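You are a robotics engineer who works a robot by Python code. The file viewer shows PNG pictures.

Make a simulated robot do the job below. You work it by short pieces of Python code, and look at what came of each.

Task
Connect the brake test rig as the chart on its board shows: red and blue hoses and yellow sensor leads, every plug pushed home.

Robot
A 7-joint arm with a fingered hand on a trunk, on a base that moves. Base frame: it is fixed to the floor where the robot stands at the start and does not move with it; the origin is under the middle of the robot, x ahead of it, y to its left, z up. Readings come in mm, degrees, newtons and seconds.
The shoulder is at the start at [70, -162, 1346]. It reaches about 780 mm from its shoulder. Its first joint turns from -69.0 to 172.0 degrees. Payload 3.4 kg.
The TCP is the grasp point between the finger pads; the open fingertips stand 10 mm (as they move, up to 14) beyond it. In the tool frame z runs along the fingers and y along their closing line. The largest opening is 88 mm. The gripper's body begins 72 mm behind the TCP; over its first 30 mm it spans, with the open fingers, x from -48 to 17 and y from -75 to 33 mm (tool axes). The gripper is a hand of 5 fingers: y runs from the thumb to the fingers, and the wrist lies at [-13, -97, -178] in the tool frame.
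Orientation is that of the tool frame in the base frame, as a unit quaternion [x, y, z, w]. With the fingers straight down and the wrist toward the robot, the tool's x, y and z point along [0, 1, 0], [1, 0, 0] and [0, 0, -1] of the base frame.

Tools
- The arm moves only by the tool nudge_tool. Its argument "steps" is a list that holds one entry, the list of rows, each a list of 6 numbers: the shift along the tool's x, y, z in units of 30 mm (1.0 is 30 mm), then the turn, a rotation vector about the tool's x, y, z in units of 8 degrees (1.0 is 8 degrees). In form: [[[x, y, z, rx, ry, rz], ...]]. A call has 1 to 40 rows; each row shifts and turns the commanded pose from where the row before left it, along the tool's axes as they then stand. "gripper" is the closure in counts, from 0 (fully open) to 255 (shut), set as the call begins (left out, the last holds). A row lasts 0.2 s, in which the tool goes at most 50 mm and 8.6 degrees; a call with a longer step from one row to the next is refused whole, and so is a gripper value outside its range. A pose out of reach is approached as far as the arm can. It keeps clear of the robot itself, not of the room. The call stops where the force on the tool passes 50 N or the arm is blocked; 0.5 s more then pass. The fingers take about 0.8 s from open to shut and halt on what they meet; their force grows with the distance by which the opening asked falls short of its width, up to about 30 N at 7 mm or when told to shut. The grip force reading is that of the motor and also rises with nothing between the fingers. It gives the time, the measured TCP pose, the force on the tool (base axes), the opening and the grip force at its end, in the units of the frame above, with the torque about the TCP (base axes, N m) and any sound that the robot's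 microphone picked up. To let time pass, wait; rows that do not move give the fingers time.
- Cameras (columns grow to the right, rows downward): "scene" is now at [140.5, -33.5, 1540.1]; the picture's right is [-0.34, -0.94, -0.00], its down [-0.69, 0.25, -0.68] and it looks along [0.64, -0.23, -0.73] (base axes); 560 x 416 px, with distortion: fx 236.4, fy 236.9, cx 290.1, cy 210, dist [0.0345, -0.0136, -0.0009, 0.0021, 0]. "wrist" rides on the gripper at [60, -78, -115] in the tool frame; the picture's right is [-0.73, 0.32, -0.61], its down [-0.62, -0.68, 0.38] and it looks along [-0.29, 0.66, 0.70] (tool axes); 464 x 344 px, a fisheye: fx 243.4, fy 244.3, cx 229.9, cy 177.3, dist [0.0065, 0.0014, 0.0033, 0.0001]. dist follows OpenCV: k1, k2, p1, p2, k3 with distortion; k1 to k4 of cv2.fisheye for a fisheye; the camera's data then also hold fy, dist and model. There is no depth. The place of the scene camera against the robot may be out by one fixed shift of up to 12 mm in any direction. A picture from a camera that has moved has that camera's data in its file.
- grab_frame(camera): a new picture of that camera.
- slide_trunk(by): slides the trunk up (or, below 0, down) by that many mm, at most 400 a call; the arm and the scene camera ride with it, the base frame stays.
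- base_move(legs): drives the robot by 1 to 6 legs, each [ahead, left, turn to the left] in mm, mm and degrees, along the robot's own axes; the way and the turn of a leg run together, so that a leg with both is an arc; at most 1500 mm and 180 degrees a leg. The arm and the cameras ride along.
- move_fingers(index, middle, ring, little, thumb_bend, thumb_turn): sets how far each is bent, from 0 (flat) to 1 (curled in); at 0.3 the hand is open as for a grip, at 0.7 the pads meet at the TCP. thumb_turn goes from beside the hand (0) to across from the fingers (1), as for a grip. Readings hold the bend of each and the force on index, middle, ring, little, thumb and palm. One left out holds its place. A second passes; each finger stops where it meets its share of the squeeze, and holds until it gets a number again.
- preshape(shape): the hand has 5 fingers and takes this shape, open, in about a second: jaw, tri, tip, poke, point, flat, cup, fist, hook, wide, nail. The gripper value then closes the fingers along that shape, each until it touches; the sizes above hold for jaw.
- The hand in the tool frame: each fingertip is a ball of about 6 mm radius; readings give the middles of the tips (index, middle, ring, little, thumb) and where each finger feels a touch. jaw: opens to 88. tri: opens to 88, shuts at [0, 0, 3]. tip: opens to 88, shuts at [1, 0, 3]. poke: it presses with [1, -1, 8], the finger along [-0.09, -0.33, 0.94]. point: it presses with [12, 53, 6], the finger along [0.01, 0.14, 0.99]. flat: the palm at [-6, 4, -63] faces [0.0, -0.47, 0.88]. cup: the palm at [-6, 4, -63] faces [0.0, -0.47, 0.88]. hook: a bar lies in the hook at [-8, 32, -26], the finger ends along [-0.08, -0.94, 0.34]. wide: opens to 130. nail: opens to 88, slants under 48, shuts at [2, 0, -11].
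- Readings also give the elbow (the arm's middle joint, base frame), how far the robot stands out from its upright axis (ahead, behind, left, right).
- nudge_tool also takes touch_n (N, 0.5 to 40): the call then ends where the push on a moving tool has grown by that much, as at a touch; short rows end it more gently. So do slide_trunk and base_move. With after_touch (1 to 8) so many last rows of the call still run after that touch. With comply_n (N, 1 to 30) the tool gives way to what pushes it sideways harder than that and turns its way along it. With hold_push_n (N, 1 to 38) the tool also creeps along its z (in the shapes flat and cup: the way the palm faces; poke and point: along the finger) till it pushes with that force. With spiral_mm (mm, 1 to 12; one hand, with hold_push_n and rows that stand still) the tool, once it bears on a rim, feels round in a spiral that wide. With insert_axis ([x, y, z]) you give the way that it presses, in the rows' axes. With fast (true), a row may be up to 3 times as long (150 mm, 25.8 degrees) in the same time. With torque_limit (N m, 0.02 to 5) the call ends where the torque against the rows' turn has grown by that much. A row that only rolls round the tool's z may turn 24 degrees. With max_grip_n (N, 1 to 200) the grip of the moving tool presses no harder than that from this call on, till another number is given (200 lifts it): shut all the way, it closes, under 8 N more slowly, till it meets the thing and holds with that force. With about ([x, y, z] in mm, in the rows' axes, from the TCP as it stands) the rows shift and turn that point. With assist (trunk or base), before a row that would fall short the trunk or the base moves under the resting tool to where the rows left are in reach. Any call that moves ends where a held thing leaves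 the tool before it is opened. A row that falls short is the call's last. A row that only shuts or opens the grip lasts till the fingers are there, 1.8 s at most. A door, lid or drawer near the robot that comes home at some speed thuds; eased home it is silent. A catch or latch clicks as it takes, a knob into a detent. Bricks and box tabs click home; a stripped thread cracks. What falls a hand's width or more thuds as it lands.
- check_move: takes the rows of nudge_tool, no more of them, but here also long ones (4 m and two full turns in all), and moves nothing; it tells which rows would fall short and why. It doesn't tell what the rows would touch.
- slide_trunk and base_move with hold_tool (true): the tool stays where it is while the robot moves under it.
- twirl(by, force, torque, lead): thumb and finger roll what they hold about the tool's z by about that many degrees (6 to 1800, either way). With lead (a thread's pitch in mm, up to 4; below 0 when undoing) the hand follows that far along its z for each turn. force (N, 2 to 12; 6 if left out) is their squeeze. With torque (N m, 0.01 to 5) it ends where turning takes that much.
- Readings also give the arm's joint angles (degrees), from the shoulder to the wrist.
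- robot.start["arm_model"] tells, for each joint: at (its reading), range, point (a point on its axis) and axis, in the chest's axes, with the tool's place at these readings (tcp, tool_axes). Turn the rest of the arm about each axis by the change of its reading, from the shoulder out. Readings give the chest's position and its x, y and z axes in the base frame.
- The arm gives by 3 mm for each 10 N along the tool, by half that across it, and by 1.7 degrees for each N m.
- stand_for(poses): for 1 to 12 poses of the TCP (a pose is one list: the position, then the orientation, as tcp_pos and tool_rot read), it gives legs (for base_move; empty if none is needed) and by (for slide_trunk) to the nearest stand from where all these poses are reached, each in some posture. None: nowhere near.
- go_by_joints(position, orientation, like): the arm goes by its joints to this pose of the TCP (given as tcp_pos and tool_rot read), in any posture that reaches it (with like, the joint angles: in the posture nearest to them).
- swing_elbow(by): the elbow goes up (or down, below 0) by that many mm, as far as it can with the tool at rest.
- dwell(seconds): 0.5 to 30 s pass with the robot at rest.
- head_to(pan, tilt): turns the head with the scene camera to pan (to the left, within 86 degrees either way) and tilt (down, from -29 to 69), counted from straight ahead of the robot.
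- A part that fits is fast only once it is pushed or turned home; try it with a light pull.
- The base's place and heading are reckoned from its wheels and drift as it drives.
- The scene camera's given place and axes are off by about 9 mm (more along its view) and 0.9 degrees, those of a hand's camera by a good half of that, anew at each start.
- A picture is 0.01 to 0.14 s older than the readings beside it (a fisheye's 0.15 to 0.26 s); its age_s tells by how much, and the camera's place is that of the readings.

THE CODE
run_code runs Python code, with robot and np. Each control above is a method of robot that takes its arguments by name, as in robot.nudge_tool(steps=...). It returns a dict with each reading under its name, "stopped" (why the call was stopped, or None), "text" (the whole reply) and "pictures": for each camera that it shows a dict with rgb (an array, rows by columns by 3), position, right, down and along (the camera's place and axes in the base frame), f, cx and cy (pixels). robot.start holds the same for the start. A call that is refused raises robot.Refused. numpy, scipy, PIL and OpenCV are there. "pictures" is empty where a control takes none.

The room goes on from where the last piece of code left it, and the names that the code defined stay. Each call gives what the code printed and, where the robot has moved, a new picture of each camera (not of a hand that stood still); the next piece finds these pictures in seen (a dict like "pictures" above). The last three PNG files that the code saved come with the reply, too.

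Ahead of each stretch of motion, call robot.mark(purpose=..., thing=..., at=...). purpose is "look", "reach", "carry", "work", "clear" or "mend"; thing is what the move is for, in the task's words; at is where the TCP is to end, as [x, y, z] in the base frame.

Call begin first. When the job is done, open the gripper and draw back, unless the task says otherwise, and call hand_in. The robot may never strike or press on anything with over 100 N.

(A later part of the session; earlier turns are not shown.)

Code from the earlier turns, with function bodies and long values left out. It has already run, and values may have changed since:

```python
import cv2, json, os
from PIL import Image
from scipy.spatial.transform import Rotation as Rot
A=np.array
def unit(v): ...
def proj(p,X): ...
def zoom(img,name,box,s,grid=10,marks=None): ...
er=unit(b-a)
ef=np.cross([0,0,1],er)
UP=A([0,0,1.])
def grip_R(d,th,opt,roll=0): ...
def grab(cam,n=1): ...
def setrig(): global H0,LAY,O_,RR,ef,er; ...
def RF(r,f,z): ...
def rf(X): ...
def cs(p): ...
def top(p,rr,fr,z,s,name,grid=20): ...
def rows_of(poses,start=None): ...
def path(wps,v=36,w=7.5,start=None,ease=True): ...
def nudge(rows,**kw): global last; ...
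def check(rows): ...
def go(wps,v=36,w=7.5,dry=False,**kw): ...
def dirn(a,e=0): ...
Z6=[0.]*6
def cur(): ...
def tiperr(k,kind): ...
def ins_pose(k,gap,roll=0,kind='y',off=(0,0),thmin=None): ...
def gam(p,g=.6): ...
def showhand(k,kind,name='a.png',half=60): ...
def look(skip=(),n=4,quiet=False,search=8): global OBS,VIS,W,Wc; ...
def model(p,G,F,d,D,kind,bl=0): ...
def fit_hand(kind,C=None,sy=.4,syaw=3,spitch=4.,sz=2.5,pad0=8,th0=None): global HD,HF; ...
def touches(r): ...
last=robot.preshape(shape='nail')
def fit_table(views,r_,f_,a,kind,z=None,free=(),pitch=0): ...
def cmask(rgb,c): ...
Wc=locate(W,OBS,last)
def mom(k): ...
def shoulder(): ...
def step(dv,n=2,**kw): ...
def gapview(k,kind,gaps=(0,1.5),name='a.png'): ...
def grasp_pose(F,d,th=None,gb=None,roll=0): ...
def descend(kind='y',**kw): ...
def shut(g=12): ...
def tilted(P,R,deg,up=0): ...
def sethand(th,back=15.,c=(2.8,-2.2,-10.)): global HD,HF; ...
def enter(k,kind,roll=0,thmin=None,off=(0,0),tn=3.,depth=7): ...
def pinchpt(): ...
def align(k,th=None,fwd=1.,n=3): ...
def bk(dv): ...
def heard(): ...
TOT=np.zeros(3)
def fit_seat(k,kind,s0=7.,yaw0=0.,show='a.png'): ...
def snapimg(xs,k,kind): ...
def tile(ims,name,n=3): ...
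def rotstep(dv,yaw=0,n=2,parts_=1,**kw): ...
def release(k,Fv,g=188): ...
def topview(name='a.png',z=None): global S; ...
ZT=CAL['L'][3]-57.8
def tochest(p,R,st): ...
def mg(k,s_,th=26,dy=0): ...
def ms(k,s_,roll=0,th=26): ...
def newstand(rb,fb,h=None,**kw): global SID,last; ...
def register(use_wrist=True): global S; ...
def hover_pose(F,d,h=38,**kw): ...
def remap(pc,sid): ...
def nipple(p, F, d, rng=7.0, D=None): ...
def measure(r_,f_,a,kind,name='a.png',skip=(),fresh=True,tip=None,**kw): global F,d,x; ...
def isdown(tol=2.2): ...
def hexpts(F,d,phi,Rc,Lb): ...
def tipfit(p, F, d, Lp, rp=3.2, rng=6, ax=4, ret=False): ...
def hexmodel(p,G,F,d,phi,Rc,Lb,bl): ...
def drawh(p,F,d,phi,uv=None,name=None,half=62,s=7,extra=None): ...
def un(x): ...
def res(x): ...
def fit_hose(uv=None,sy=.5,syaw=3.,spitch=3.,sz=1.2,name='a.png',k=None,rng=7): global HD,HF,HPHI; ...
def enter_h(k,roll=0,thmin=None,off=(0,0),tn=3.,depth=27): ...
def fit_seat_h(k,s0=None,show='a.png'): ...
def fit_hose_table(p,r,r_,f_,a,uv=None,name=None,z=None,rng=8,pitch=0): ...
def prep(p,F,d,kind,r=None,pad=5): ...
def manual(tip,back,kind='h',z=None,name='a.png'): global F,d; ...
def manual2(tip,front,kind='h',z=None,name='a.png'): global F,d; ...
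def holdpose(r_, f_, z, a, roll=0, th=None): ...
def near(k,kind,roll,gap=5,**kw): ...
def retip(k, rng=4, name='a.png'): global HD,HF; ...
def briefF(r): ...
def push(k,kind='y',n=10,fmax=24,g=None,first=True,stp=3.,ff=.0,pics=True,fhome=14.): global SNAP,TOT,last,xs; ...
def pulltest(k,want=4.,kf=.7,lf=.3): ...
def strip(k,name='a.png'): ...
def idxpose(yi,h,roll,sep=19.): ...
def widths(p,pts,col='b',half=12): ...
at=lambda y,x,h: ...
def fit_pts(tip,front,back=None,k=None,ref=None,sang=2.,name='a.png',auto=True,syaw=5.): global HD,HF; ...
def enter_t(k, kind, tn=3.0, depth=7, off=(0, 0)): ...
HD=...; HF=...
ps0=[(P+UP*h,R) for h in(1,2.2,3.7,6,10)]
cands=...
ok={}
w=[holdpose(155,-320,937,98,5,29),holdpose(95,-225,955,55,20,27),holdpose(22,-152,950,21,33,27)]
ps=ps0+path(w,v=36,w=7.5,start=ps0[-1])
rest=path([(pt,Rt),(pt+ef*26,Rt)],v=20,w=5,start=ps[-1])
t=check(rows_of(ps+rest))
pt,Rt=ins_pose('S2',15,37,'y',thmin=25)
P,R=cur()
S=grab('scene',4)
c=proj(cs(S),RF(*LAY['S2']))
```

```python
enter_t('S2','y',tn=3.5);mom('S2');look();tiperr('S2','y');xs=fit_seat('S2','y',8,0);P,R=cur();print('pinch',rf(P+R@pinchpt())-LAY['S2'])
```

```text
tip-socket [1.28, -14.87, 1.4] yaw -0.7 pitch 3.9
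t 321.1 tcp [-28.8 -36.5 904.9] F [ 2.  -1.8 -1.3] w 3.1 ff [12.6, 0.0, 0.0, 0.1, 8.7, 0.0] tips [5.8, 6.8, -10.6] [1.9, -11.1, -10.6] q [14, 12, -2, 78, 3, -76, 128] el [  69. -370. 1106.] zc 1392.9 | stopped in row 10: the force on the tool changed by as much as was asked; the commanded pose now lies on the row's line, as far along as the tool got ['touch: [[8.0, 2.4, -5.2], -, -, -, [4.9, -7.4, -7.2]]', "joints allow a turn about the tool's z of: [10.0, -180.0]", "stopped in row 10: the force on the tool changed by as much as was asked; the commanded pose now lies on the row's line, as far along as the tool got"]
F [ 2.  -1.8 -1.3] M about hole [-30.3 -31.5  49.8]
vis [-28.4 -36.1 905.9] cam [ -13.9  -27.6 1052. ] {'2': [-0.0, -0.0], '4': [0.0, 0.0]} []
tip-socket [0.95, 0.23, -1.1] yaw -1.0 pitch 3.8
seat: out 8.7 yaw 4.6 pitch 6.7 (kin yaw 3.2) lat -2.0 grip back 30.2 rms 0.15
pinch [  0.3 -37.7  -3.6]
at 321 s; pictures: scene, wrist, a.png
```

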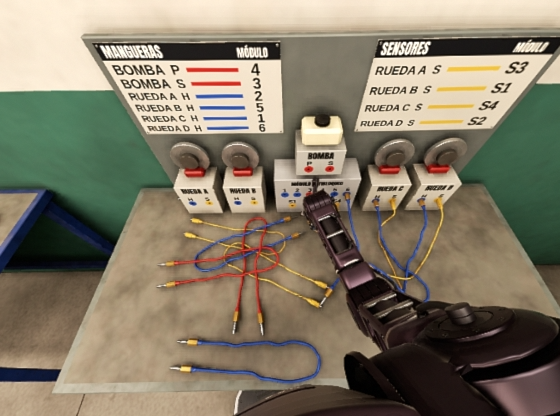

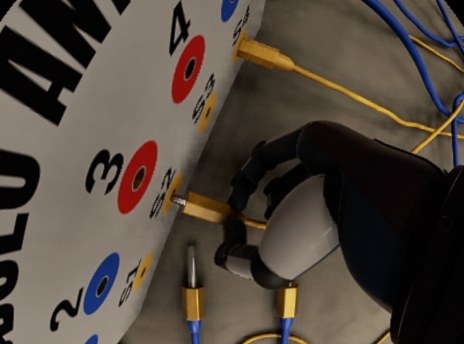

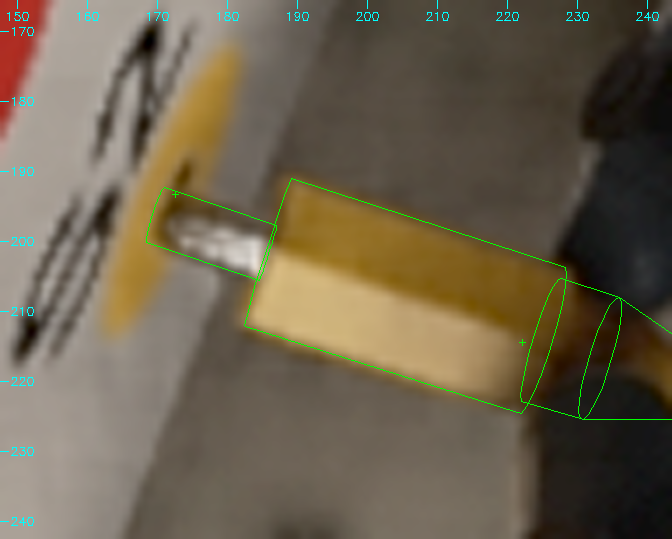

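```python
S=grab('scene',3);top(gam(cs(S),.85),(-60,560),(-520,20),ZT+5,1.8,'c.png',50);
nudge([bk(er*1.3-ef*.7+UP*.3),bk(er*1.3+UP*.3),bk(er*.3+ef*1.)]+[bk(ef*1.2)]*5,touch_n=4.);mom('S2');look();xs=fit_seat('S2','y',8,3);P,R=cur();print('pinch',rf(P+R@pinchpt())-LAY['S2'])
```

```text
t 323.5 tcp [-26.8 -33.4 906.8] F [-0.2 -2.3  0. ] w 1.8 ff [15.7, 0.0, 0.0, 0.1, 14.7, 0.0] tips [3.3, 6.4, -9.9] [0.4, -11.6, -10.4] q [15, 13, -2, 77, 3, -76, 127] el [  69. -367. 1109.] zc 1392.9 | stopped in row 8: the force on the tool changed by as much as was asked; the commanded pose now lies on the row's line, as far along as the tool got ['touch: [[2.5, 2.6, -8.0], -, -, -, [3.1, -7.0, -7.1]]', "joints allow a turn about the tool's z of: [10.0, -170.0]", "stopped in row 8: the force on the tool changed by as much as was asked; the commanded pose now lies on the row's line, as far along as the tool got"]
F [-0.2 -2.3  0. ] M about hole [25.5 33.2 29. ]
vis [-25.9 -32.9 906.5] cam [ -11.8  -24.7 1052.6] {'2': [0.0, 0.0], '4': [-0.0, 0.0]} []
seat: out 7.1 yaw 3.9 pitch 7.8 (kin yaw 7.6) lat 0.2 grip back 28.6 rms 0.17
pinch [  2.8 -34.5  -3. ]
at 323 s; pictures: scene, wrist, c.png, a.png
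```

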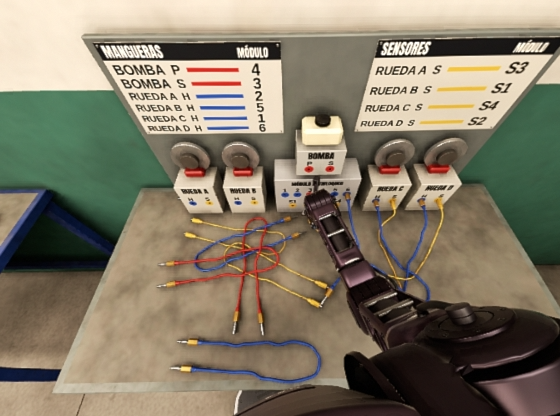

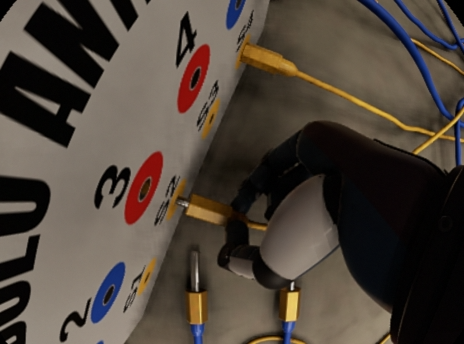

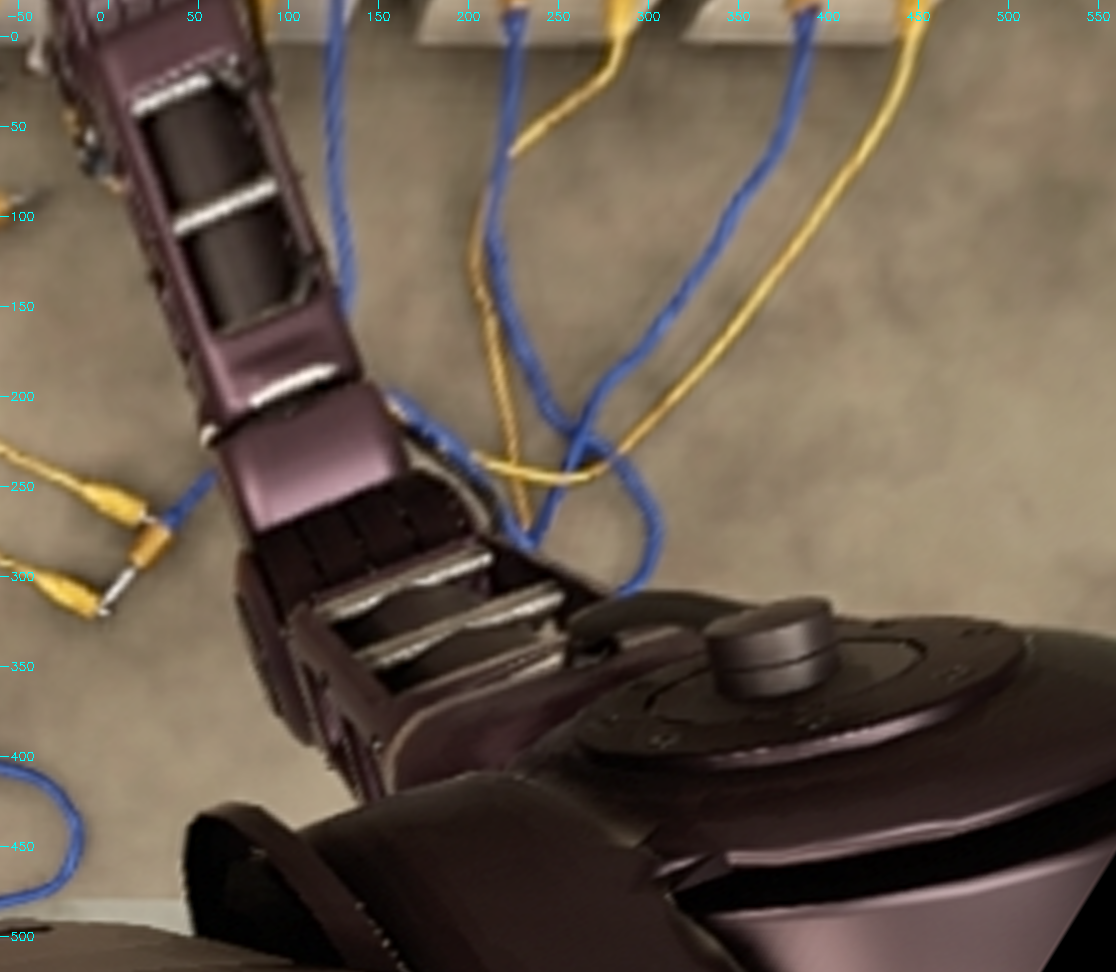

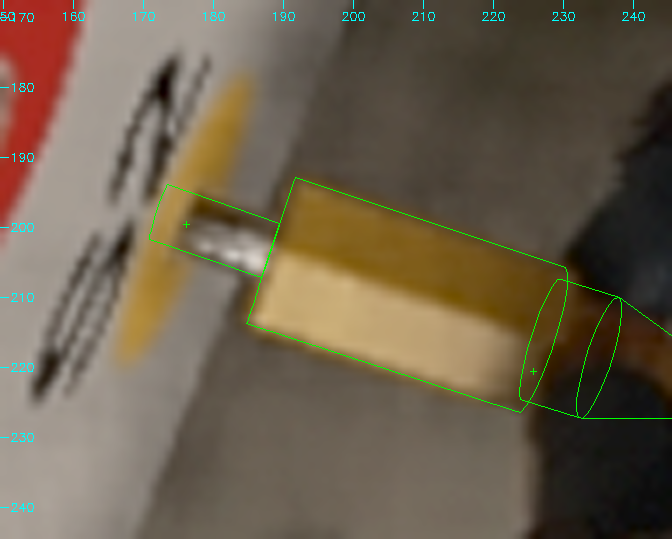

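```python
align('S2',fwd=1.5,n=2);look(n=2,quiet=True);xs=fit_seat('S2','y',xs[0],0,None)
push('S2','y',g=18,stp=[3,3,3,3,2.5],n=8,ff=.15,fhome=15,fmax=31)
```

```text
pinch off axis [  2.8 -34.5  -3. ] tilt 0
t 324.4 tcp [-28.8 -32.5 908.8] F [ 1.3 -4.9  0. ] w 1.7 ff [18.6, 0.0, 0.1, 0.0, 14.0, 0.0] tips [3.3, 6.4, -9.9] [1.0, -10.2, -10.5] q [15, 12, -2, 78, 3, -76, 128] el [  69. -365. 1108.] zc 1392.8 | None ['touch: [[3.1, 3.1, -7.4], -, -, -, [2.8, -6.4, -8.2]]', "joints allow a turn about the tool's z of: [10.0, -180.0]"]
seat: out 6.5 yaw 1.9 pitch 2.6 (kin yaw 4.9) lat 0.2 grip back 29.3 rms 0.14
F [ 1.3 -4.9  0. ] M about hole [ -1.1 -15.9  34.9]
t 325.2 tcp [-28.4 -32.  908.3] w 2.0 ff 25.5 16.0   | F [  0.8 -10.2  -1.7] M about hole [-30.7 -28.9  51.4]
seat: out 6.2 yaw 1.5 pitch 3.1 (kin yaw 4.9) lat 0.3 grip back 28.6 rms 0.14
t 325.9 tcp [-27.6 -31.8 907.9] w 2.0 ff 30.7 15.6   | F [  1.8 -13.7  -2.4] M about hole [ -2.1 -21.3  93.1]
seat: out 6.3 yaw 2.0 pitch 3.0 (kin yaw 5.2) lat 0.2 grip back 28.2 rms 0.14
t 326.6 tcp [-27.8 -31.  908.5] w 1.7 ff 37.1 15.5   | F [  0.3 -20.   -3.1] M about hole [ 14.7  23.3 -14. ]
seat: out 5.8 yaw 4.1 pitch 2.9 (kin yaw 6.8) lat 0.3 grip back 27.9 rms 0.17
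t 327.3 tcp [-26.8 -27.6 908.4] w 2.3 ff 23.8 21.5   | F [  2.6 -20.5  -3.1] M about hole [-13.1   9.   -9.7]
seat: out 5.6 yaw 6.3 pitch 3.5 (kin yaw 9.0) lat 0.5 grip back 26.7 rms 0.17
t 328.0 tcp [-26.4 -27.2 908.2] w 2.3 ff 25.3 21.9   | F [  2.9 -22.9  -3. ] M about hole [-44.6   7.2 -58.1]
seat: out 5.2 yaw 7.7 pitch 3.8 (kin yaw 10.5) lat 0.3 grip back 24.6 rms 0.16
t 328.7 tcp [-26.1 -26.5 906.5] w 2.5 ff 28.5 22.1   | F [  4.  -27.7  -3.2] M about hole [-107.3   -7.8  -24. ]
seat: out 5.1 yaw 9.1 pitch 3.7 (kin yaw 11.7) lat 0.4 grip back 24.1 rms 0.19
t 329.4 tcp [-25.8 -26.8 906.6] w 2.7 ff 29.4 23.0   | F [  5.3 -30.6  -4.8] M about hole [-104.5  -26.7  -44.3]
seat: out 4.8 yaw 9.3 pitch 3.5 (kin yaw 12.1) lat 0.4 grip back 23.6 rms 0.18
t 330.1 tcp [-26.3 -21.1 909.8] w 2.6 ff 21.9 30.8   | F [  4.3 -26.5  -3.3] M about hole [-49.1  -9.5   6.3]
seat: out 4.8 yaw 6.0 pitch -0.1 (kin yaw 13.0) lat 0.8 grip back 18.4 rms 0.19
snap False commanded [-0.6 22.   3.3]
at 330 s; pictures: scene, wrist, a.png
```

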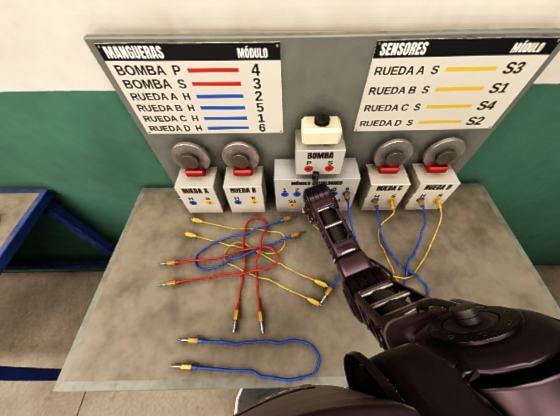

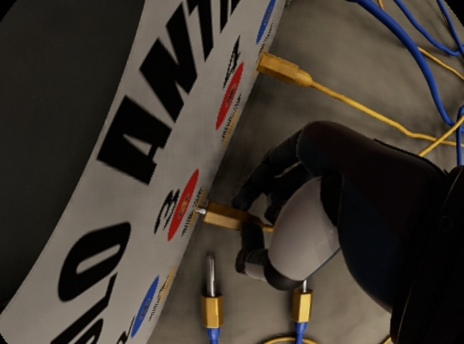

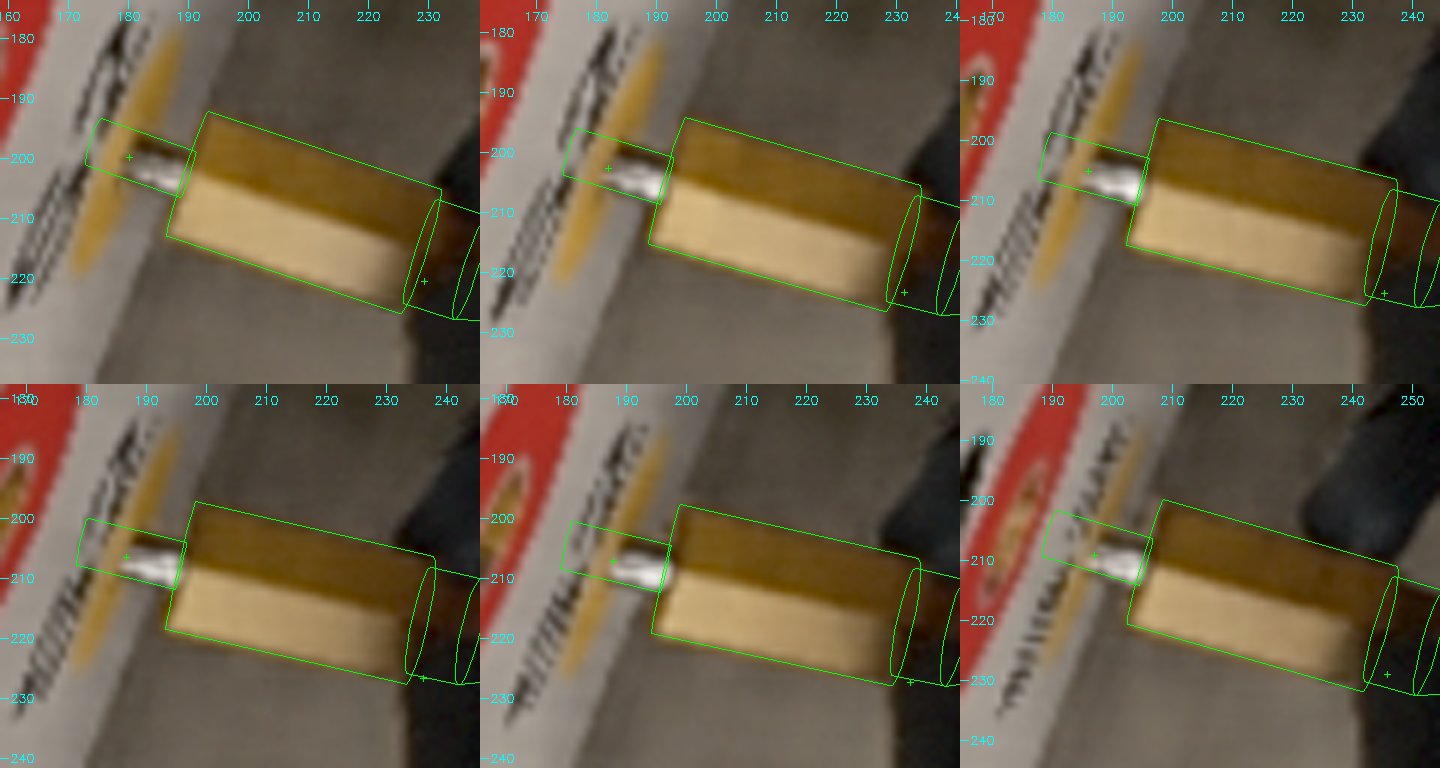

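```python
print(last['fingertips'],touches(last))
robot.mark(purpose='mend',thing='yellow lead plug in S2',at=cur()[0].tolist())
nudge([bk(-ef*4.5-er*.3),bk(-ef*4.5-er*.6),bk(-ef*3-er*.6),Z6,Z6]);mom('S2');look();xs=fit_seat('S2','y',xs[0],0)
P,R=cur();ti,tt=A(last['fingertips'][0]),A(last['fingertips'][4]);print('index',rf(P+R@ti)-LAY['S2'],'thumb',rf(P+R@tt)-LAY['S2'])
```

```text
[[2.8, 7.5, -9.8], [-7.1, -1.9, -49.2], [-20.9, -3.4, -54.7], [-30.5, -4.7, -58.9], [-8.9, -8.2, -13.9]] [[1.0, 4.9, -5.9], None, None, None, [-5.6, -4.6, -8.3]]
t 331.2 tcp [-29.3 -22.9 910.8] F [ 3.8 -7.2 -1. ] w 2.5 ff [21.8, 0.0, 0.1, 0.0, 27.6, 0.1] tips [2.8, 7.5, -9.8] [-5.9, -7.4, -13.2] q [17, 12, -1, 75, 3, -76, 127] el [  61. -354. 1111.] zc 1393.4 | None ['mean force: [-8.06, -0.45, -1.34]', 'touch: [[1.5, 4.9, -6.2], -, -, -, [-3.9, -5.6, -7.7]]', "joints allow a turn about the tool's z of: [10.0, -170.0]"]
F [ 3.6 -7.3 -1.2] M about hole [-29.1 -54.1  63.6]
vis [-28.5 -23.5 912.7] cam [ -14.6  -14.6 1058.8] {'2': [0.0, -0.1], '3': [-0.1, 0.1], '4': [0.1, -0.2], '5': [-0.0, 0.2]} []
seat: out 5.1 yaw -0.1 pitch -6.7 (kin yaw 4.5) lat 0.6 grip back 20.9 rms 0.20
index [  8.5 -25.3  -1.9] thumb [ -4.  -34.1   6.8]
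at 331 s; pictures: scene, wrist, a.png
```

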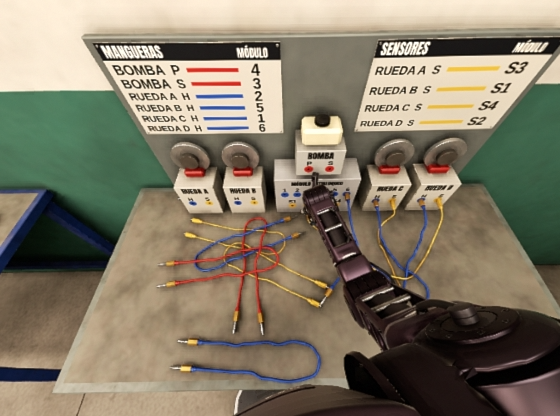

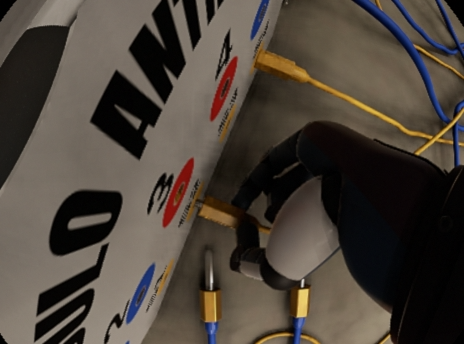

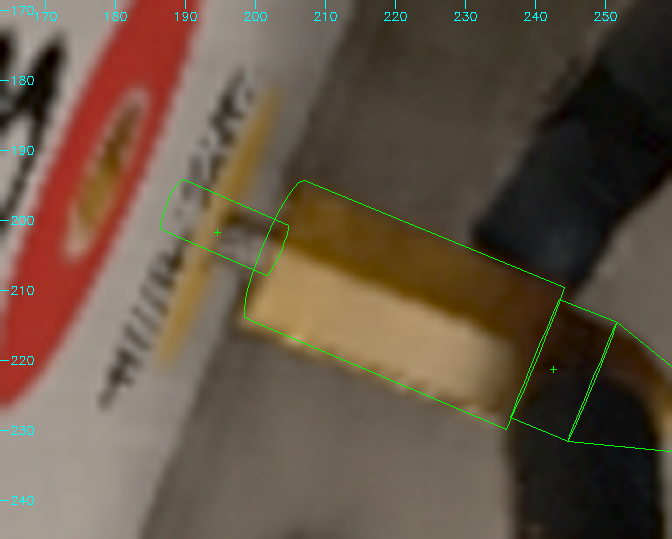

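```python
def regrip(k,out,Fv,g=28,gb=28.,op=210,up=0.):
    P,R=cur();c=A([2.6,-2.2,-10.4]);dv=RF(*LAY[k])-ef*(out+gb)+UP*up-(P+R@c)+.22*(RR@Fv);print('shift',dv@RR)
    nudge([bk(dv*.25),bk(dv*.15),bk(dv*.3),bk(dv*.3),Z6],gripper=op);look(n=3,quiet=True);P,R=cur();print('pinch',rf(P+R@c)-LAY[k])
regrip('S2',5.,A([3.6,-7.3,-1.2]));xs=fit_seat('S2','y',5,0)
P,R=cur();ti,tt=A(last['fingertips'][0]),A(last['fingertips'][4]);print('index',rf(P+R@ti)-LAY['S2'],'thumb',rf(P+R@tt)-LAY['S2'])
```

```text
shift [-0.2 -9.2 -4.6]
t 333.5 tcp [-30.8 -31.7 908.5] F [-0.5 -0.2  2.1] w 16.2 ff [0.0, 0.0, 0.0, 0.1, 0.0, 0.0] tips [3.2, 13.8, -10.4] [1.6, -12.9, -11.1] q [16, 12, -1, 77, 2, -76, 127] el [  65. -363. 1109.] zc 1394.0 | None ["joints allow a turn about the tool's z of: [10.0, -180.0]"]
pinch [ -1.8 -31.6   0.3]
seat: out 5.3 yaw 6.0 pitch 1.4 (kin yaw -1.5) lat 0.0 grip back 26.5 rms 0.13
index [ 11.1 -31.5  -9.1] thumb [-10.2 -32.4   7. ]
at 334 s; pictures: scene, wrist, a.png
```

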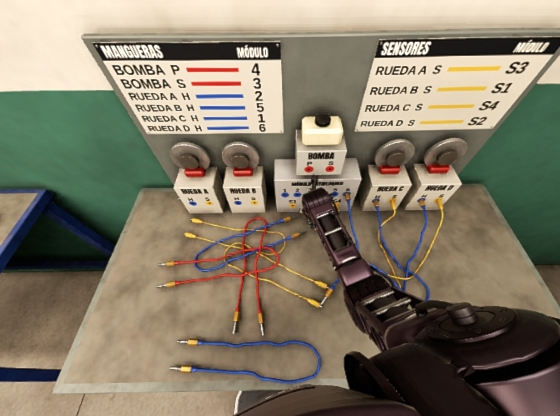

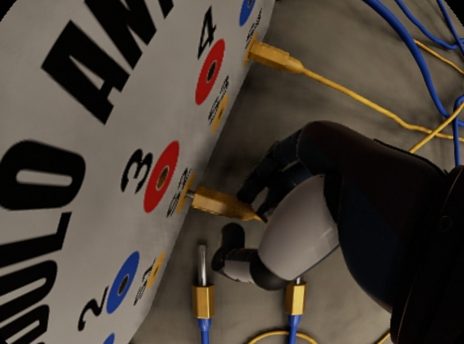

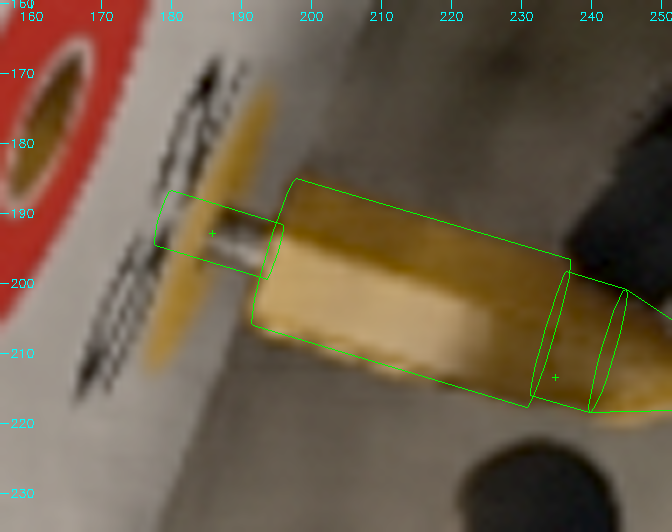

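```python
nudge([bk(-ef*1.5+er*.8),Z6,Z6,Z6],gripper=255,max_grip_n=29);mom('S2');look(n=3,quiet=True);xs=fit_seat('S2','y',5,0)
def tipsrel(k):
    P,R=cur();ti,tt=A(last['fingertips'][0]),A(last['fingertips'][4]);a,b=rf(P+R@ti)-LAY[k],rf(P+R@tt)-LAY[k];print('index',a,'thumb',b,'mid',(a+b)/2);return (a+b)/2
tipsrel('S2');
```

```text
t 337.6 tcp [-30.8 -32.7 907.1] F [0.4 0.4 0.6] w 5.0 ff [11.3, 0.1, 0.0, 0.1, 10.8, 0.0] tips [3.5, 6.4, -11.0] [1.2, -9.5, -12.5] q [15, 12, -1, 77, 2, -76, 127] el [  65. -362. 1108.] zc 1394.0 | None ['mean force: [0.41, -0.22, 0.49]', 'touch: [[4.3, 3.7, -11.4], -, -, -, [4.2, -5.2, -11.5]]', "joints allow a turn about the tool's z of: [10.0, -180.0]"]
F [0.2 0.4 0.5] M about hole [-29.9  15.6  44.8]
seat: out 5.1 yaw 5.5 pitch 1.0 (kin yaw 1.2) lat 0.3 grip back 28.5 rms 0.14
index [  7.2 -33.   -5.2] thumb [ -5.3 -35.2   4.7] mid [  0.9 -34.1  -0.2]
at 338 s; pictures: scene, wrist, a.png
```

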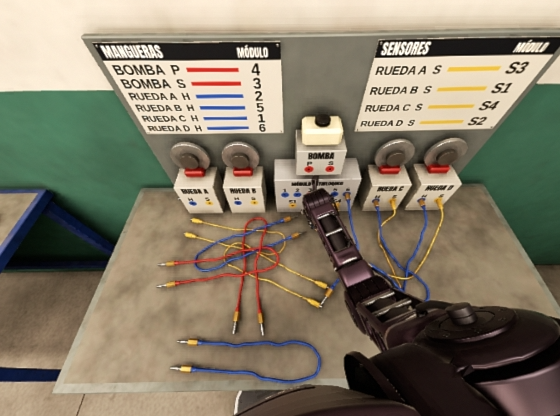

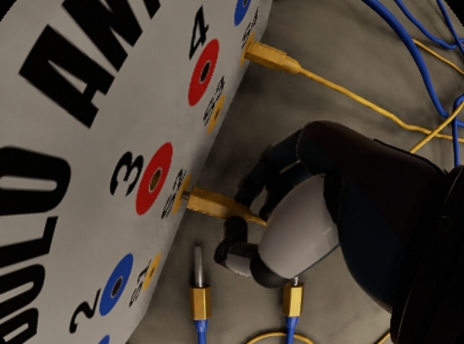

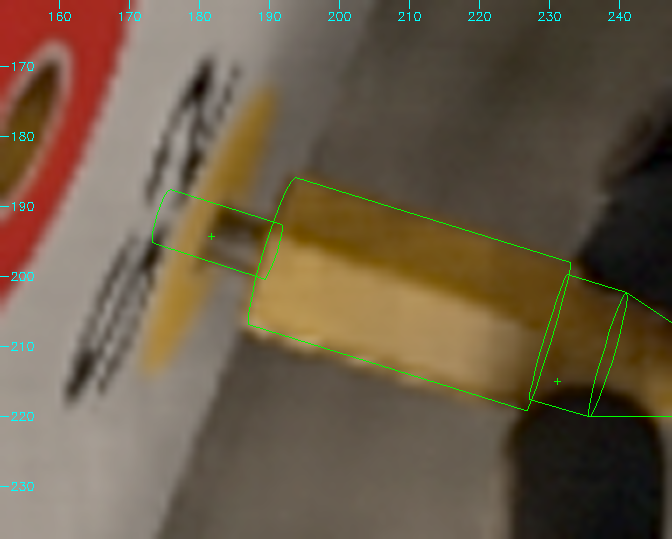

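```python
P,R=cur();im=zoom(gam(Wc,.45)['rgb'],None,[165,160,275,260],9,10);T=lambda h:tuple(map(int,((h-[165,160]+.5)*9-.5).round()))
rs=[robot.grab_frame(camera='wrist') for _ in range(2)];print([k for k in rs[0]])
for i in(0,4):
    X=P+R@A(last['fingertips'][i]);cv2.circle(im,T(proj(Wc,X)),int(9*6*243/np.linalg.norm(X-Wc['position'])),(0,255,0),1)
Xs=RF(*LAY['S2']);cv2.line(im,T(proj(Wc,Xs)),T(proj(Wc,Xs-ef*45)),(255,0,0),1)
Image.fromarray(im).save('a.png');print(rf(Wc['position']),rf(P),rf(last['tcp_pos']))
```

```text
['stopped', 'text', 'taken', 'pictures']
[ -15.9  -22.9 1053.8] [-29.8 -31.3 907.7] [-30.8 -32.7 907.1]
at 338 s; pictures: a.png
```

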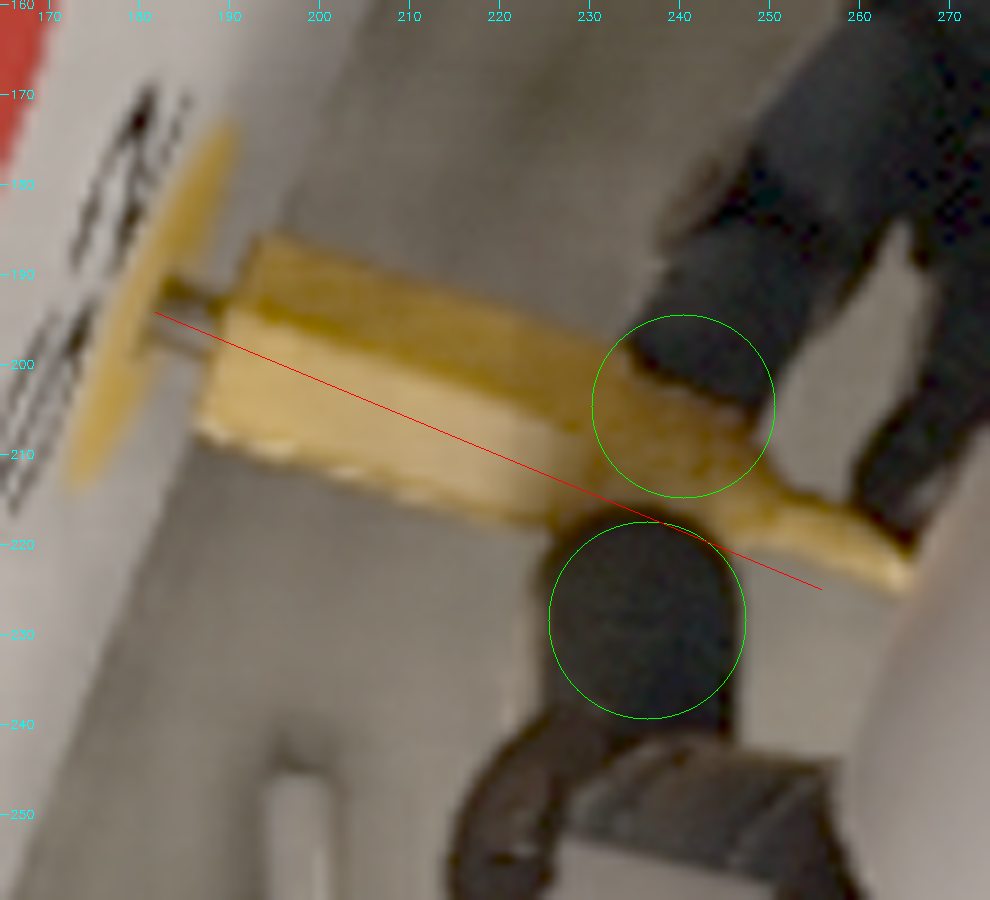

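```python
def push2(k,kind='y',n=10,fmax=33,g=None,stp=3.,fhome=14.,dz=0.,first=True,gm=0.):
    # rear of the plug steered onto the axis by the picture; height held, with the arm's sag fed forward
    global TOT,SNAP,xs,last,ZREF
    Fv,M=mom(k);ims=[];zc=lambda:(cur()[0][2]+last['tcp_pos'][2])/2
    if first: TOT=np.zeros(3);SNAP=False;ZREF=zc()+dz
    for i in range(n):
        s_=stp[min(i,len(stp)-1)] if isinstance(stp,(list,tuple)) else stp
        if SNAP: s_=2.
        v=Wc['position']-RF(*LAY[k]);v=unit(v-ef*(v@ef));lat=np.cross(ef,v);lat*=np.sign(lat@er)
        L=xs[0]+28;e=(-dirn(xs[1],xs[2])*L)@lat;ez=zc()-ZREF;fd=1. if kind=='y' or SNAP else .3
        dv=ef*s_-lat*np.clip(.7*e,-2.5,2.5)-UP*np.clip(.55*ez+gm*M[0]/110,-1.3,1.3)+(UP*.24-er*.15)*s_*fd
        kw=dict(gripper=255,max_grip_n=g) if(i==0 and g) else {}
        last=robot.nudge_tool(steps=[[bk(dv),Z6,Z6]],**kw);briefF(last);TOT+=dv;Fv,M=mom(k);was=SNAP
        look(n=2,quiet=True)
        if kind=='h': xs,im=fit_seat_h(k,None,None)
        else: xs=fit_seat(k,kind,xs[0],0,None);im=snapimg(xs,k,kind)
        ims.append(im)
        if heard(): SNAP=True
        gb=-rf(cur()[0]+cur()[1]@A([2.5,-2,-10.5]))[1]-xs[0]
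        if last['stopped'] or -Fv[1]>fmax or (SNAP and (-Fv[1]>fhome and (was or xs[0]<1.4))) or np.hypot(M[0],M[2])>330 or abs(xs[1])>6 or gb<24.5: break
    print('snap',SNAP,'commanded',TOT@RR);tile(ims[-6:],'a.png')
robot.mark(purpose='work',thing='plug into S2',at=(cur()[0]+ef*5).tolist())
push2('S2','y',stp=[2,3,3,3,3,2.5],dz=-.3)
```

```text
F [0.2 0.4 0.5] M about hole [-29.4  15.2  45. ]
t 338.8 tcp [-33.  -31.4 908.3] w 3.4 ff 25.0 24.2   | F [ 1.2 -3.4  0.1] M about hole [-6.2 -8.8 43.8]
seat: out 5.1 yaw 3.4 pitch 0.6 (kin yaw -2.3) lat 0.1 grip back 28.2 rms 0.13
t 339.5 tcp [-35.  -31.5 906.6] w 2.7 ff 27.4 26.6   | F [ 1.6 -7.9  0.5] M about hole [-62.9  35.7  81. ]
seat: out 5.2 yaw 2.1 pitch -0.3 (kin yaw -4.5) lat 0.1 grip back 27.5 rms 0.14
t 340.6 tcp [-36.3 -29.9 907.5] w 0.0 ff 0.0 0.0   | F [ -1.  -10.   -1.9] M about hole [-33.3  -2.6  42.3]
seat: out 4.7 yaw 5.1 pitch -3.2 (kin yaw -10.2) lat 0.1 grip back 25.7 rms 0.12
t 341.6 tcp [-38. -26. 908.] w 0.0 ff 0.1 0.0   | F [ -0.2 -10.2  -2. ] M about hole [68.7 24.6 25.9]
seat: out 4.6 yaw 4.8 pitch -3.5 (kin yaw -14.1) lat 0.2 grip back 22.3 rms 0.14
snap False commanded [-8.1 11.   1.4]
at 342 s; pictures: scene, wrist, a.png
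```

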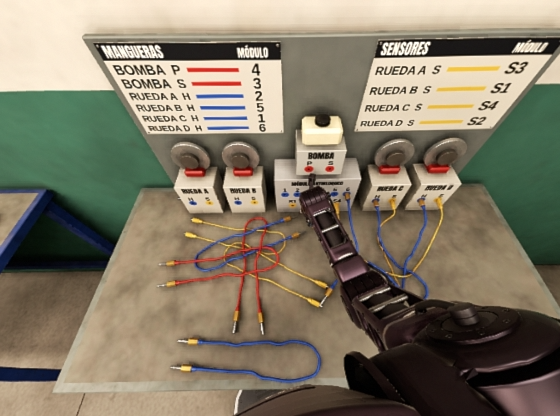

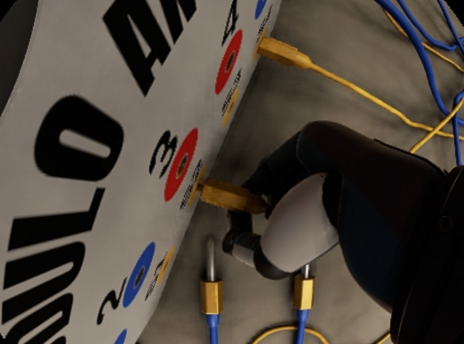

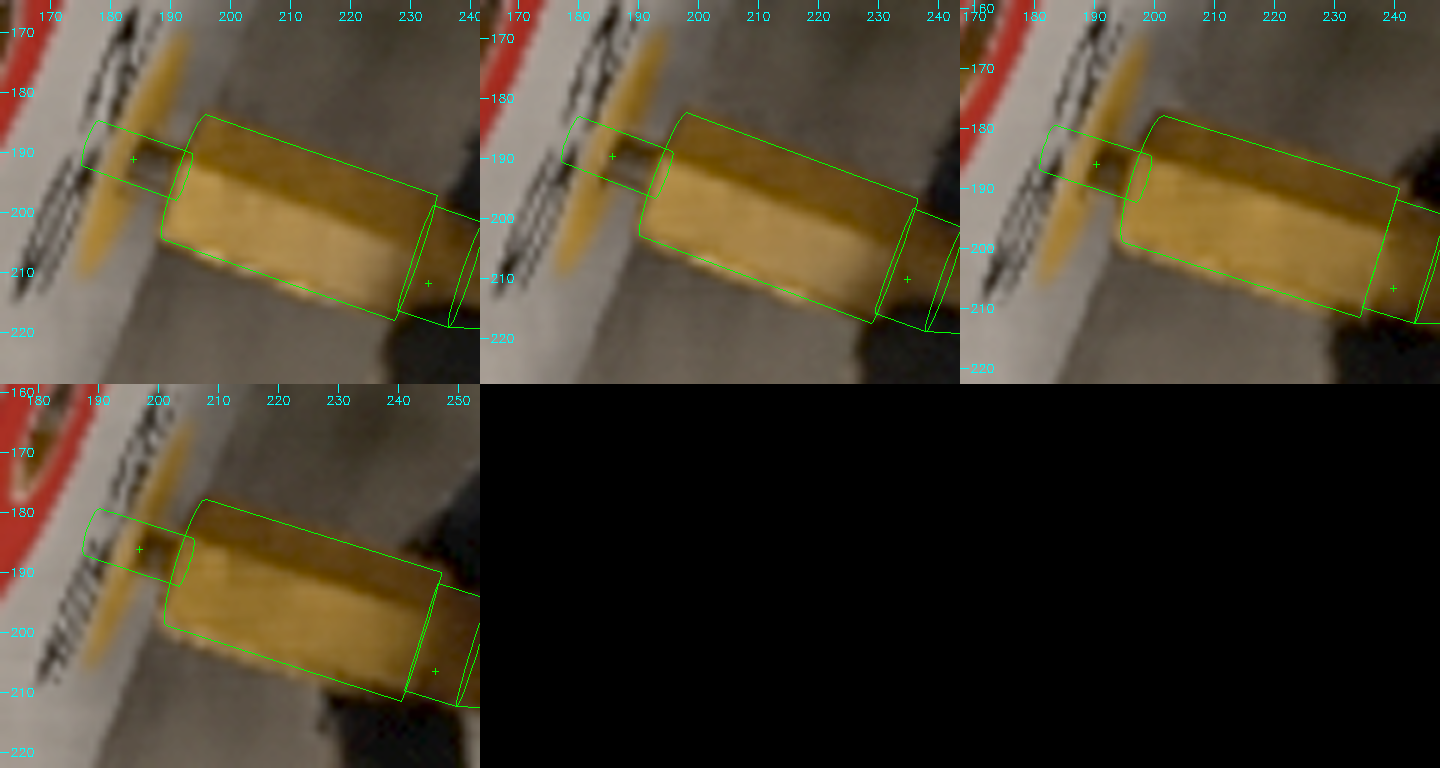

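```python
xs4=fit_seat('S4','y',0,0,None)
def seatpose(k,out,yaw,roll,hy=5.,th=26,gb=28.,c=(2.0,-1.5,-9.0),dz=0.):
    R0=grip_R(ef,th,'A',roll);u=np.cross(R0[:,1],ef);u*=np.sign(u@-R0[:,2]);R=Rot.from_rotvec(u*np.radians(hy)).as_matrix()@R0
    B=RF(*LAY[k])-dirn(yaw,0)*(out+gb)+UP*dz;return B-R@A(c),R
pt,Rt=seatpose('S2',4.6,5.,38);P,R=cur();Fv=A([-.5,-10.,-2.]);pt=pt+.22*(RR@Fv);print((pt-P)@RR,np.degrees(Rot.from_matrix(R.T@Rt).as_rotvec()),Rt.T@ef*100)
robot.mark(purpose='mend',thing='yellow lead plug in S2',at=pt.tolist())
ps=[(P-ef*3,R),(P-ef*6,R)];ps+=path([(pt,Rt)],v=4,w=2.5,start=ps[-1],ease=False)
rows=rows_of(ps);t=check(rows);print(t[:30]);nudge(rows+[Z6],gripper=195);look(n=4);xs=fit_seat('S2','y',5,4);tipsrel('S2');P,R=cur();print('boot in tool',R.T@(RF(*LAY['S2'])-dirn(xs[1],0)*(xs[0]+28)-P))
```

```text
seat: out 0.4 yaw 1.6 pitch 1.2 (kin yaw -75.8) lat 0.3 grip back 24.2 rms 0.16
[10.5 -7.1  1.2] [ 3.9  1.1 -5.9] [89.5  8.7 43.7]
every row is in reach
fingerti
t 343.2 tcp [-28.3 -28.4 910.9] F [ 0.3 -0.5  0.7] w 21.3 ff [0.0, 0.0, 0.0, 0.0, 0.0, 0.1] tips [2.5, 16.8, -10.1] [1.8, -17.5, -12.2] q [13, 16, -5, 79, 7, -70, 127] el [  88. -371. 1113.] zc 1393.6 | None ["joints allow a turn about the tool's z of: [100.0, -150.0]"]
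vis [-26.7 -27.3 912.5] cam [ -10.2  -29.9 1058.5] {'2': [-0.0, 0.0], '4': [0.0, -0.0], '5': [-0.0, 0.1]} []
seat: out 5.4 yaw 4.8 pitch -5.2 (kin yaw 7.9) lat 0.7 grip back 24.8 rms 0.13
index [ 17.9 -28.   -8.2] thumb [ -8.  -32.5  14. ] mid [  5.  -30.3   2.9]
boot in tool [-2.1 -0.5 -9.2]
at 343 s; pictures: scene, wrist, a.png
```

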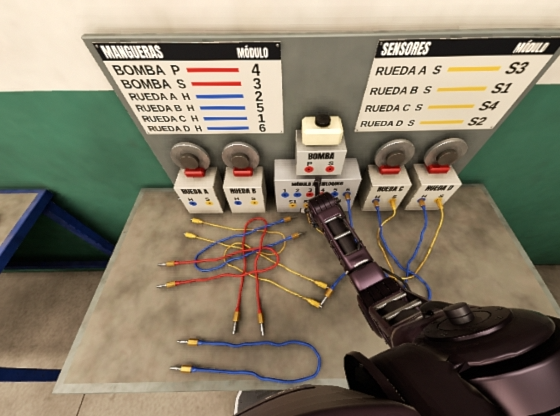

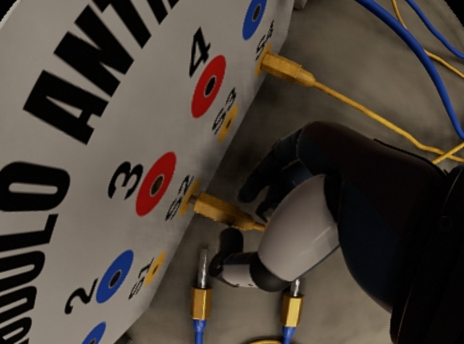

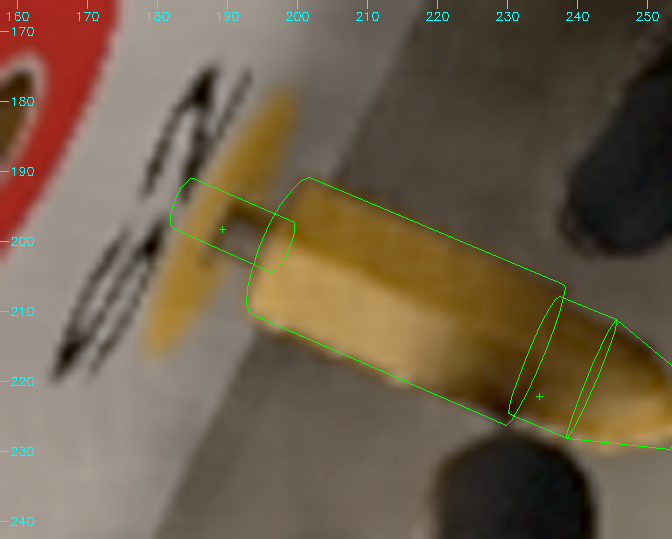

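```python
dv=R@A([-4.2,.8,-.3])
nudge([bk(dv*.6),bk(dv*.4)]);look(n=3,quiet=True);xs=fit_seat('S2','y',5,4,None);P,R=cur();print('boot in tool',R.T@(RF(*LAY['S2'])-dirn(xs[1],0)*(xs[0]+28)-P))
nudge([Z6]*4,gripper=255,max_grip_n=18);mom('S2');look(n=3,quiet=True);xs=fit_seat('S2','y',5,0);tipsrel('S2');
```

```text
t 344.1 tcp [-27.6 -32.4 909.9] F [0.8 0.5 0.3] w 20.9 ff [0.0, 0.0, 0.0, 0.0, 0.0, 0.0] tips [2.5, 16.8, -10.1] [1.8, -17.5, -12.2] q [12, 16, -5, 80, 7, -70, 127] el [  90. -376. 1106.] zc 1393.6 | None ["joints allow a turn about the tool's z of: [100.0, -160.0]"]
seat: out 5.1 yaw 5.0 pitch -1.0 (kin yaw 5.5) lat 0.4 grip back 29.3 rms 0.10
boot in tool [ 3.2 -0.9 -9.3]
t 346.3 tcp [-27.5 -32.4 908.5] F [ 1.2 -1.1  0.2] w 4.2 ff [15.4, 0.0, 0.0, 0.0, 15.1, 0.1] tips [3.4, 6.1, -9.8] [2.1, -11.4, -11.6] q [12, 16, -5, 80, 7, -69, 127] el [  90. -373. 1110.] zc 1391.5 | None ['mean force: [-0.51, -0.16, 0.14]', 'touch: [[3.2, 3.1, -8.3], -, -, -, [2.6, -6.5, -9.2]]', "joints allow a turn about the tool's z of: [100.0, -160.0]"]
F [ 0.8 -0.8  0.2] M about hole [-18.7 -20.1  26.9]
seat: out 5.4 yaw 4.6 pitch -1.1 (kin yaw 5.9) lat 0.1 grip back 29.4 rms 0.10
index [  8.9 -32.7  -3.8] thumb [ -4.  -36.2   7.7] mid [  2.4 -34.5   1.9]
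at 346 s; pictures: scene, wrist, a.png
```

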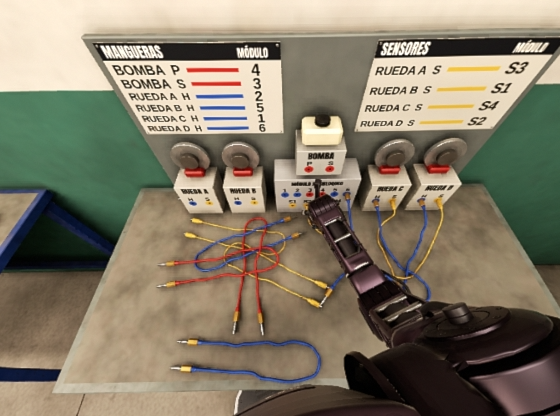

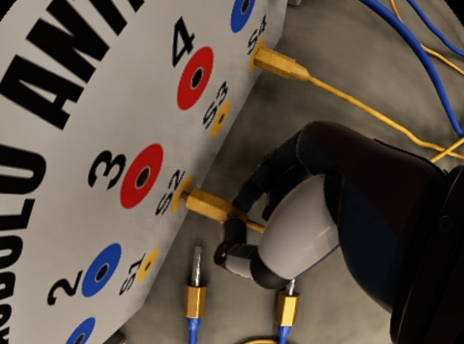

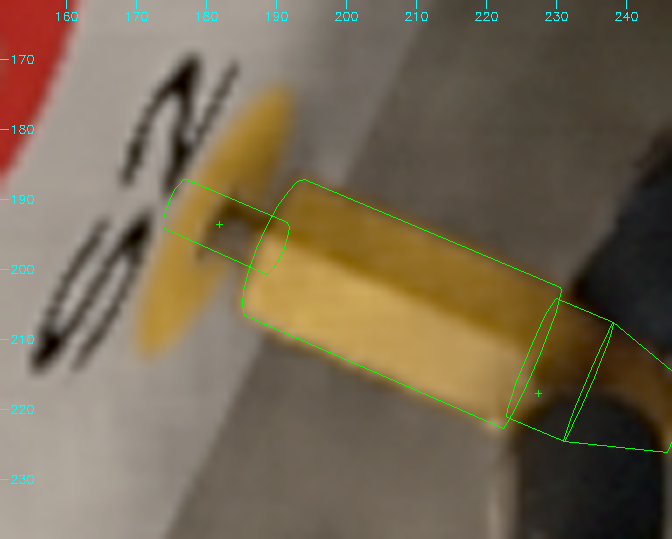

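```python
def push2(k,kind='y',n=10,fmax=34,g=None,stp=3.,fhome=14.,dz=0.,first=True,gm=0.,y0=1.):
    global TOT,SNAP,xs,last,ZREF
    Fv,M=mom(k);ims=[];zc=lambda:(cur()[0][2]+last['tcp_pos'][2])/2
    if first: TOT=np.zeros(3);SNAP=False;ZREF=zc()+dz
    for i in range(n):
        s_=stp[min(i,len(stp)-1)] if isinstance(stp,(list,tuple)) else stp
        if SNAP: s_=2.
        v=Wc['position']-RF(*LAY[k]);v=unit(v-ef*(v@ef));lat=np.cross(ef,v);lat*=np.sign(lat@er)
        L=xs[0]+28;e=(-dirn(xs[1]-y0,xs[2])*L)@lat;ez=zc()-ZREF;fd=1. if kind=='y' or SNAP else .3
        dv=ef*s_-lat*np.clip(.55*e,-1.5,1.5)-UP*np.clip(.55*ez+gm*M[0]/110,-1.3,1.3)+(UP*.24-er*.12)*s_*fd
        kw=dict(gripper=255,max_grip_n=g) if(i==0 and g) else {}
        last=robot.nudge_tool(steps=[[bk(dv),Z6,Z6]],**kw);briefF(last);TOT+=dv;Fv,M=mom(k);was=SNAP
        look(n=2,quiet=True)
        if kind=='h': xs,im=fit_seat_h(k,None,None)
        else: xs=fit_seat(k,kind,xs[0],0,None);im=snapimg(xs,k,kind)
        ims.append(im)
        if heard(): SNAP=True
        gb=-rf(cur()[0]+cur()[1]@A([2.5,-2,-10.5]))[1]-xs[0]
        if last['stopped'] or -Fv[1]>fmax or (SNAP and (-Fv[1]>fhome and (was or xs[0]<1.4))) or np.hypot(M[0],M[2])>330 or abs(xs[1])>6.5 or gb<24.5 or last['finger forces'][4]<3: break
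    print('snap',SNAP,'commanded',TOT@RR);tile(ims[-6:],'a.png')
robot.mark(purpose='work',thing='plug into S2',at=(cur()[0]+ef*5).tolist())
push2('S2','y',stp=[3,3,3,3,3,2.5],dz=0,y0=1.5)
```

```text
F [ 0.8 -0.8  0.2] M about hole [-17.3 -18.8  26.5]
t 347.1 tcp [-27.8 -32.1 908.5] w 4.2 ff 18.9 15.3   | F [ 1.5 -6.4 -0.2] M about hole [-74.2  54.1   4.5]
seat: out 5.6 yaw 4.6 pitch -1.3 (kin yaw 5.7) lat 0.1 grip back 29.2 rms 0.09
t 347.8 tcp [-30.3 -32.5 909.3] w 4.2 ff 24.0 15.0   | F [  1.8 -11.   -1. ] M about hole [-46.6   8.3  17.2]
seat: out 5.2 yaw 2.1 pitch -1.4 (kin yaw 3.2) lat 0.1 grip back 28.8 rms 0.10
t 348.5 tcp [-32.2 -27.8 909.4] w 4.0 ff 23.6 15.3  snap | F [ 2.8 -9.7 -1.4] M about hole [-35.1  -9.4  -0.7]
seat: out 0.2 yaw 1.6 pitch -2.7 (kin yaw 2.8) lat 0.3 grip back 30.9 rms 0.10
t 349.2 tcp [-32.1 -27.2 909.4] w 4.0 ff 24.6 16.4   | F [  1.5 -11.8   0.2] M about hole [-107.    10.    44.9]
seat: out -0.3 yaw 1.3 pitch -2.2 (kin yaw 2.9) lat 0.3 grip back 30.0 rms 0.10
t 349.9 tcp [-32.1 -27.2 909.6] w 4.0 ff 27.5 15.9   | F [  2.4 -14.4  -1.2] M about hole [-66.4  13.6  38.4]
seat: out -0.9 yaw 1.5 pitch -2.9 (kin yaw 2.7) lat 0.3 grip back 30.6 rms 0.11
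snap True commanded [-3.5 13.   2.2]
at 350 s; pictures: scene, wrist, a.png
```

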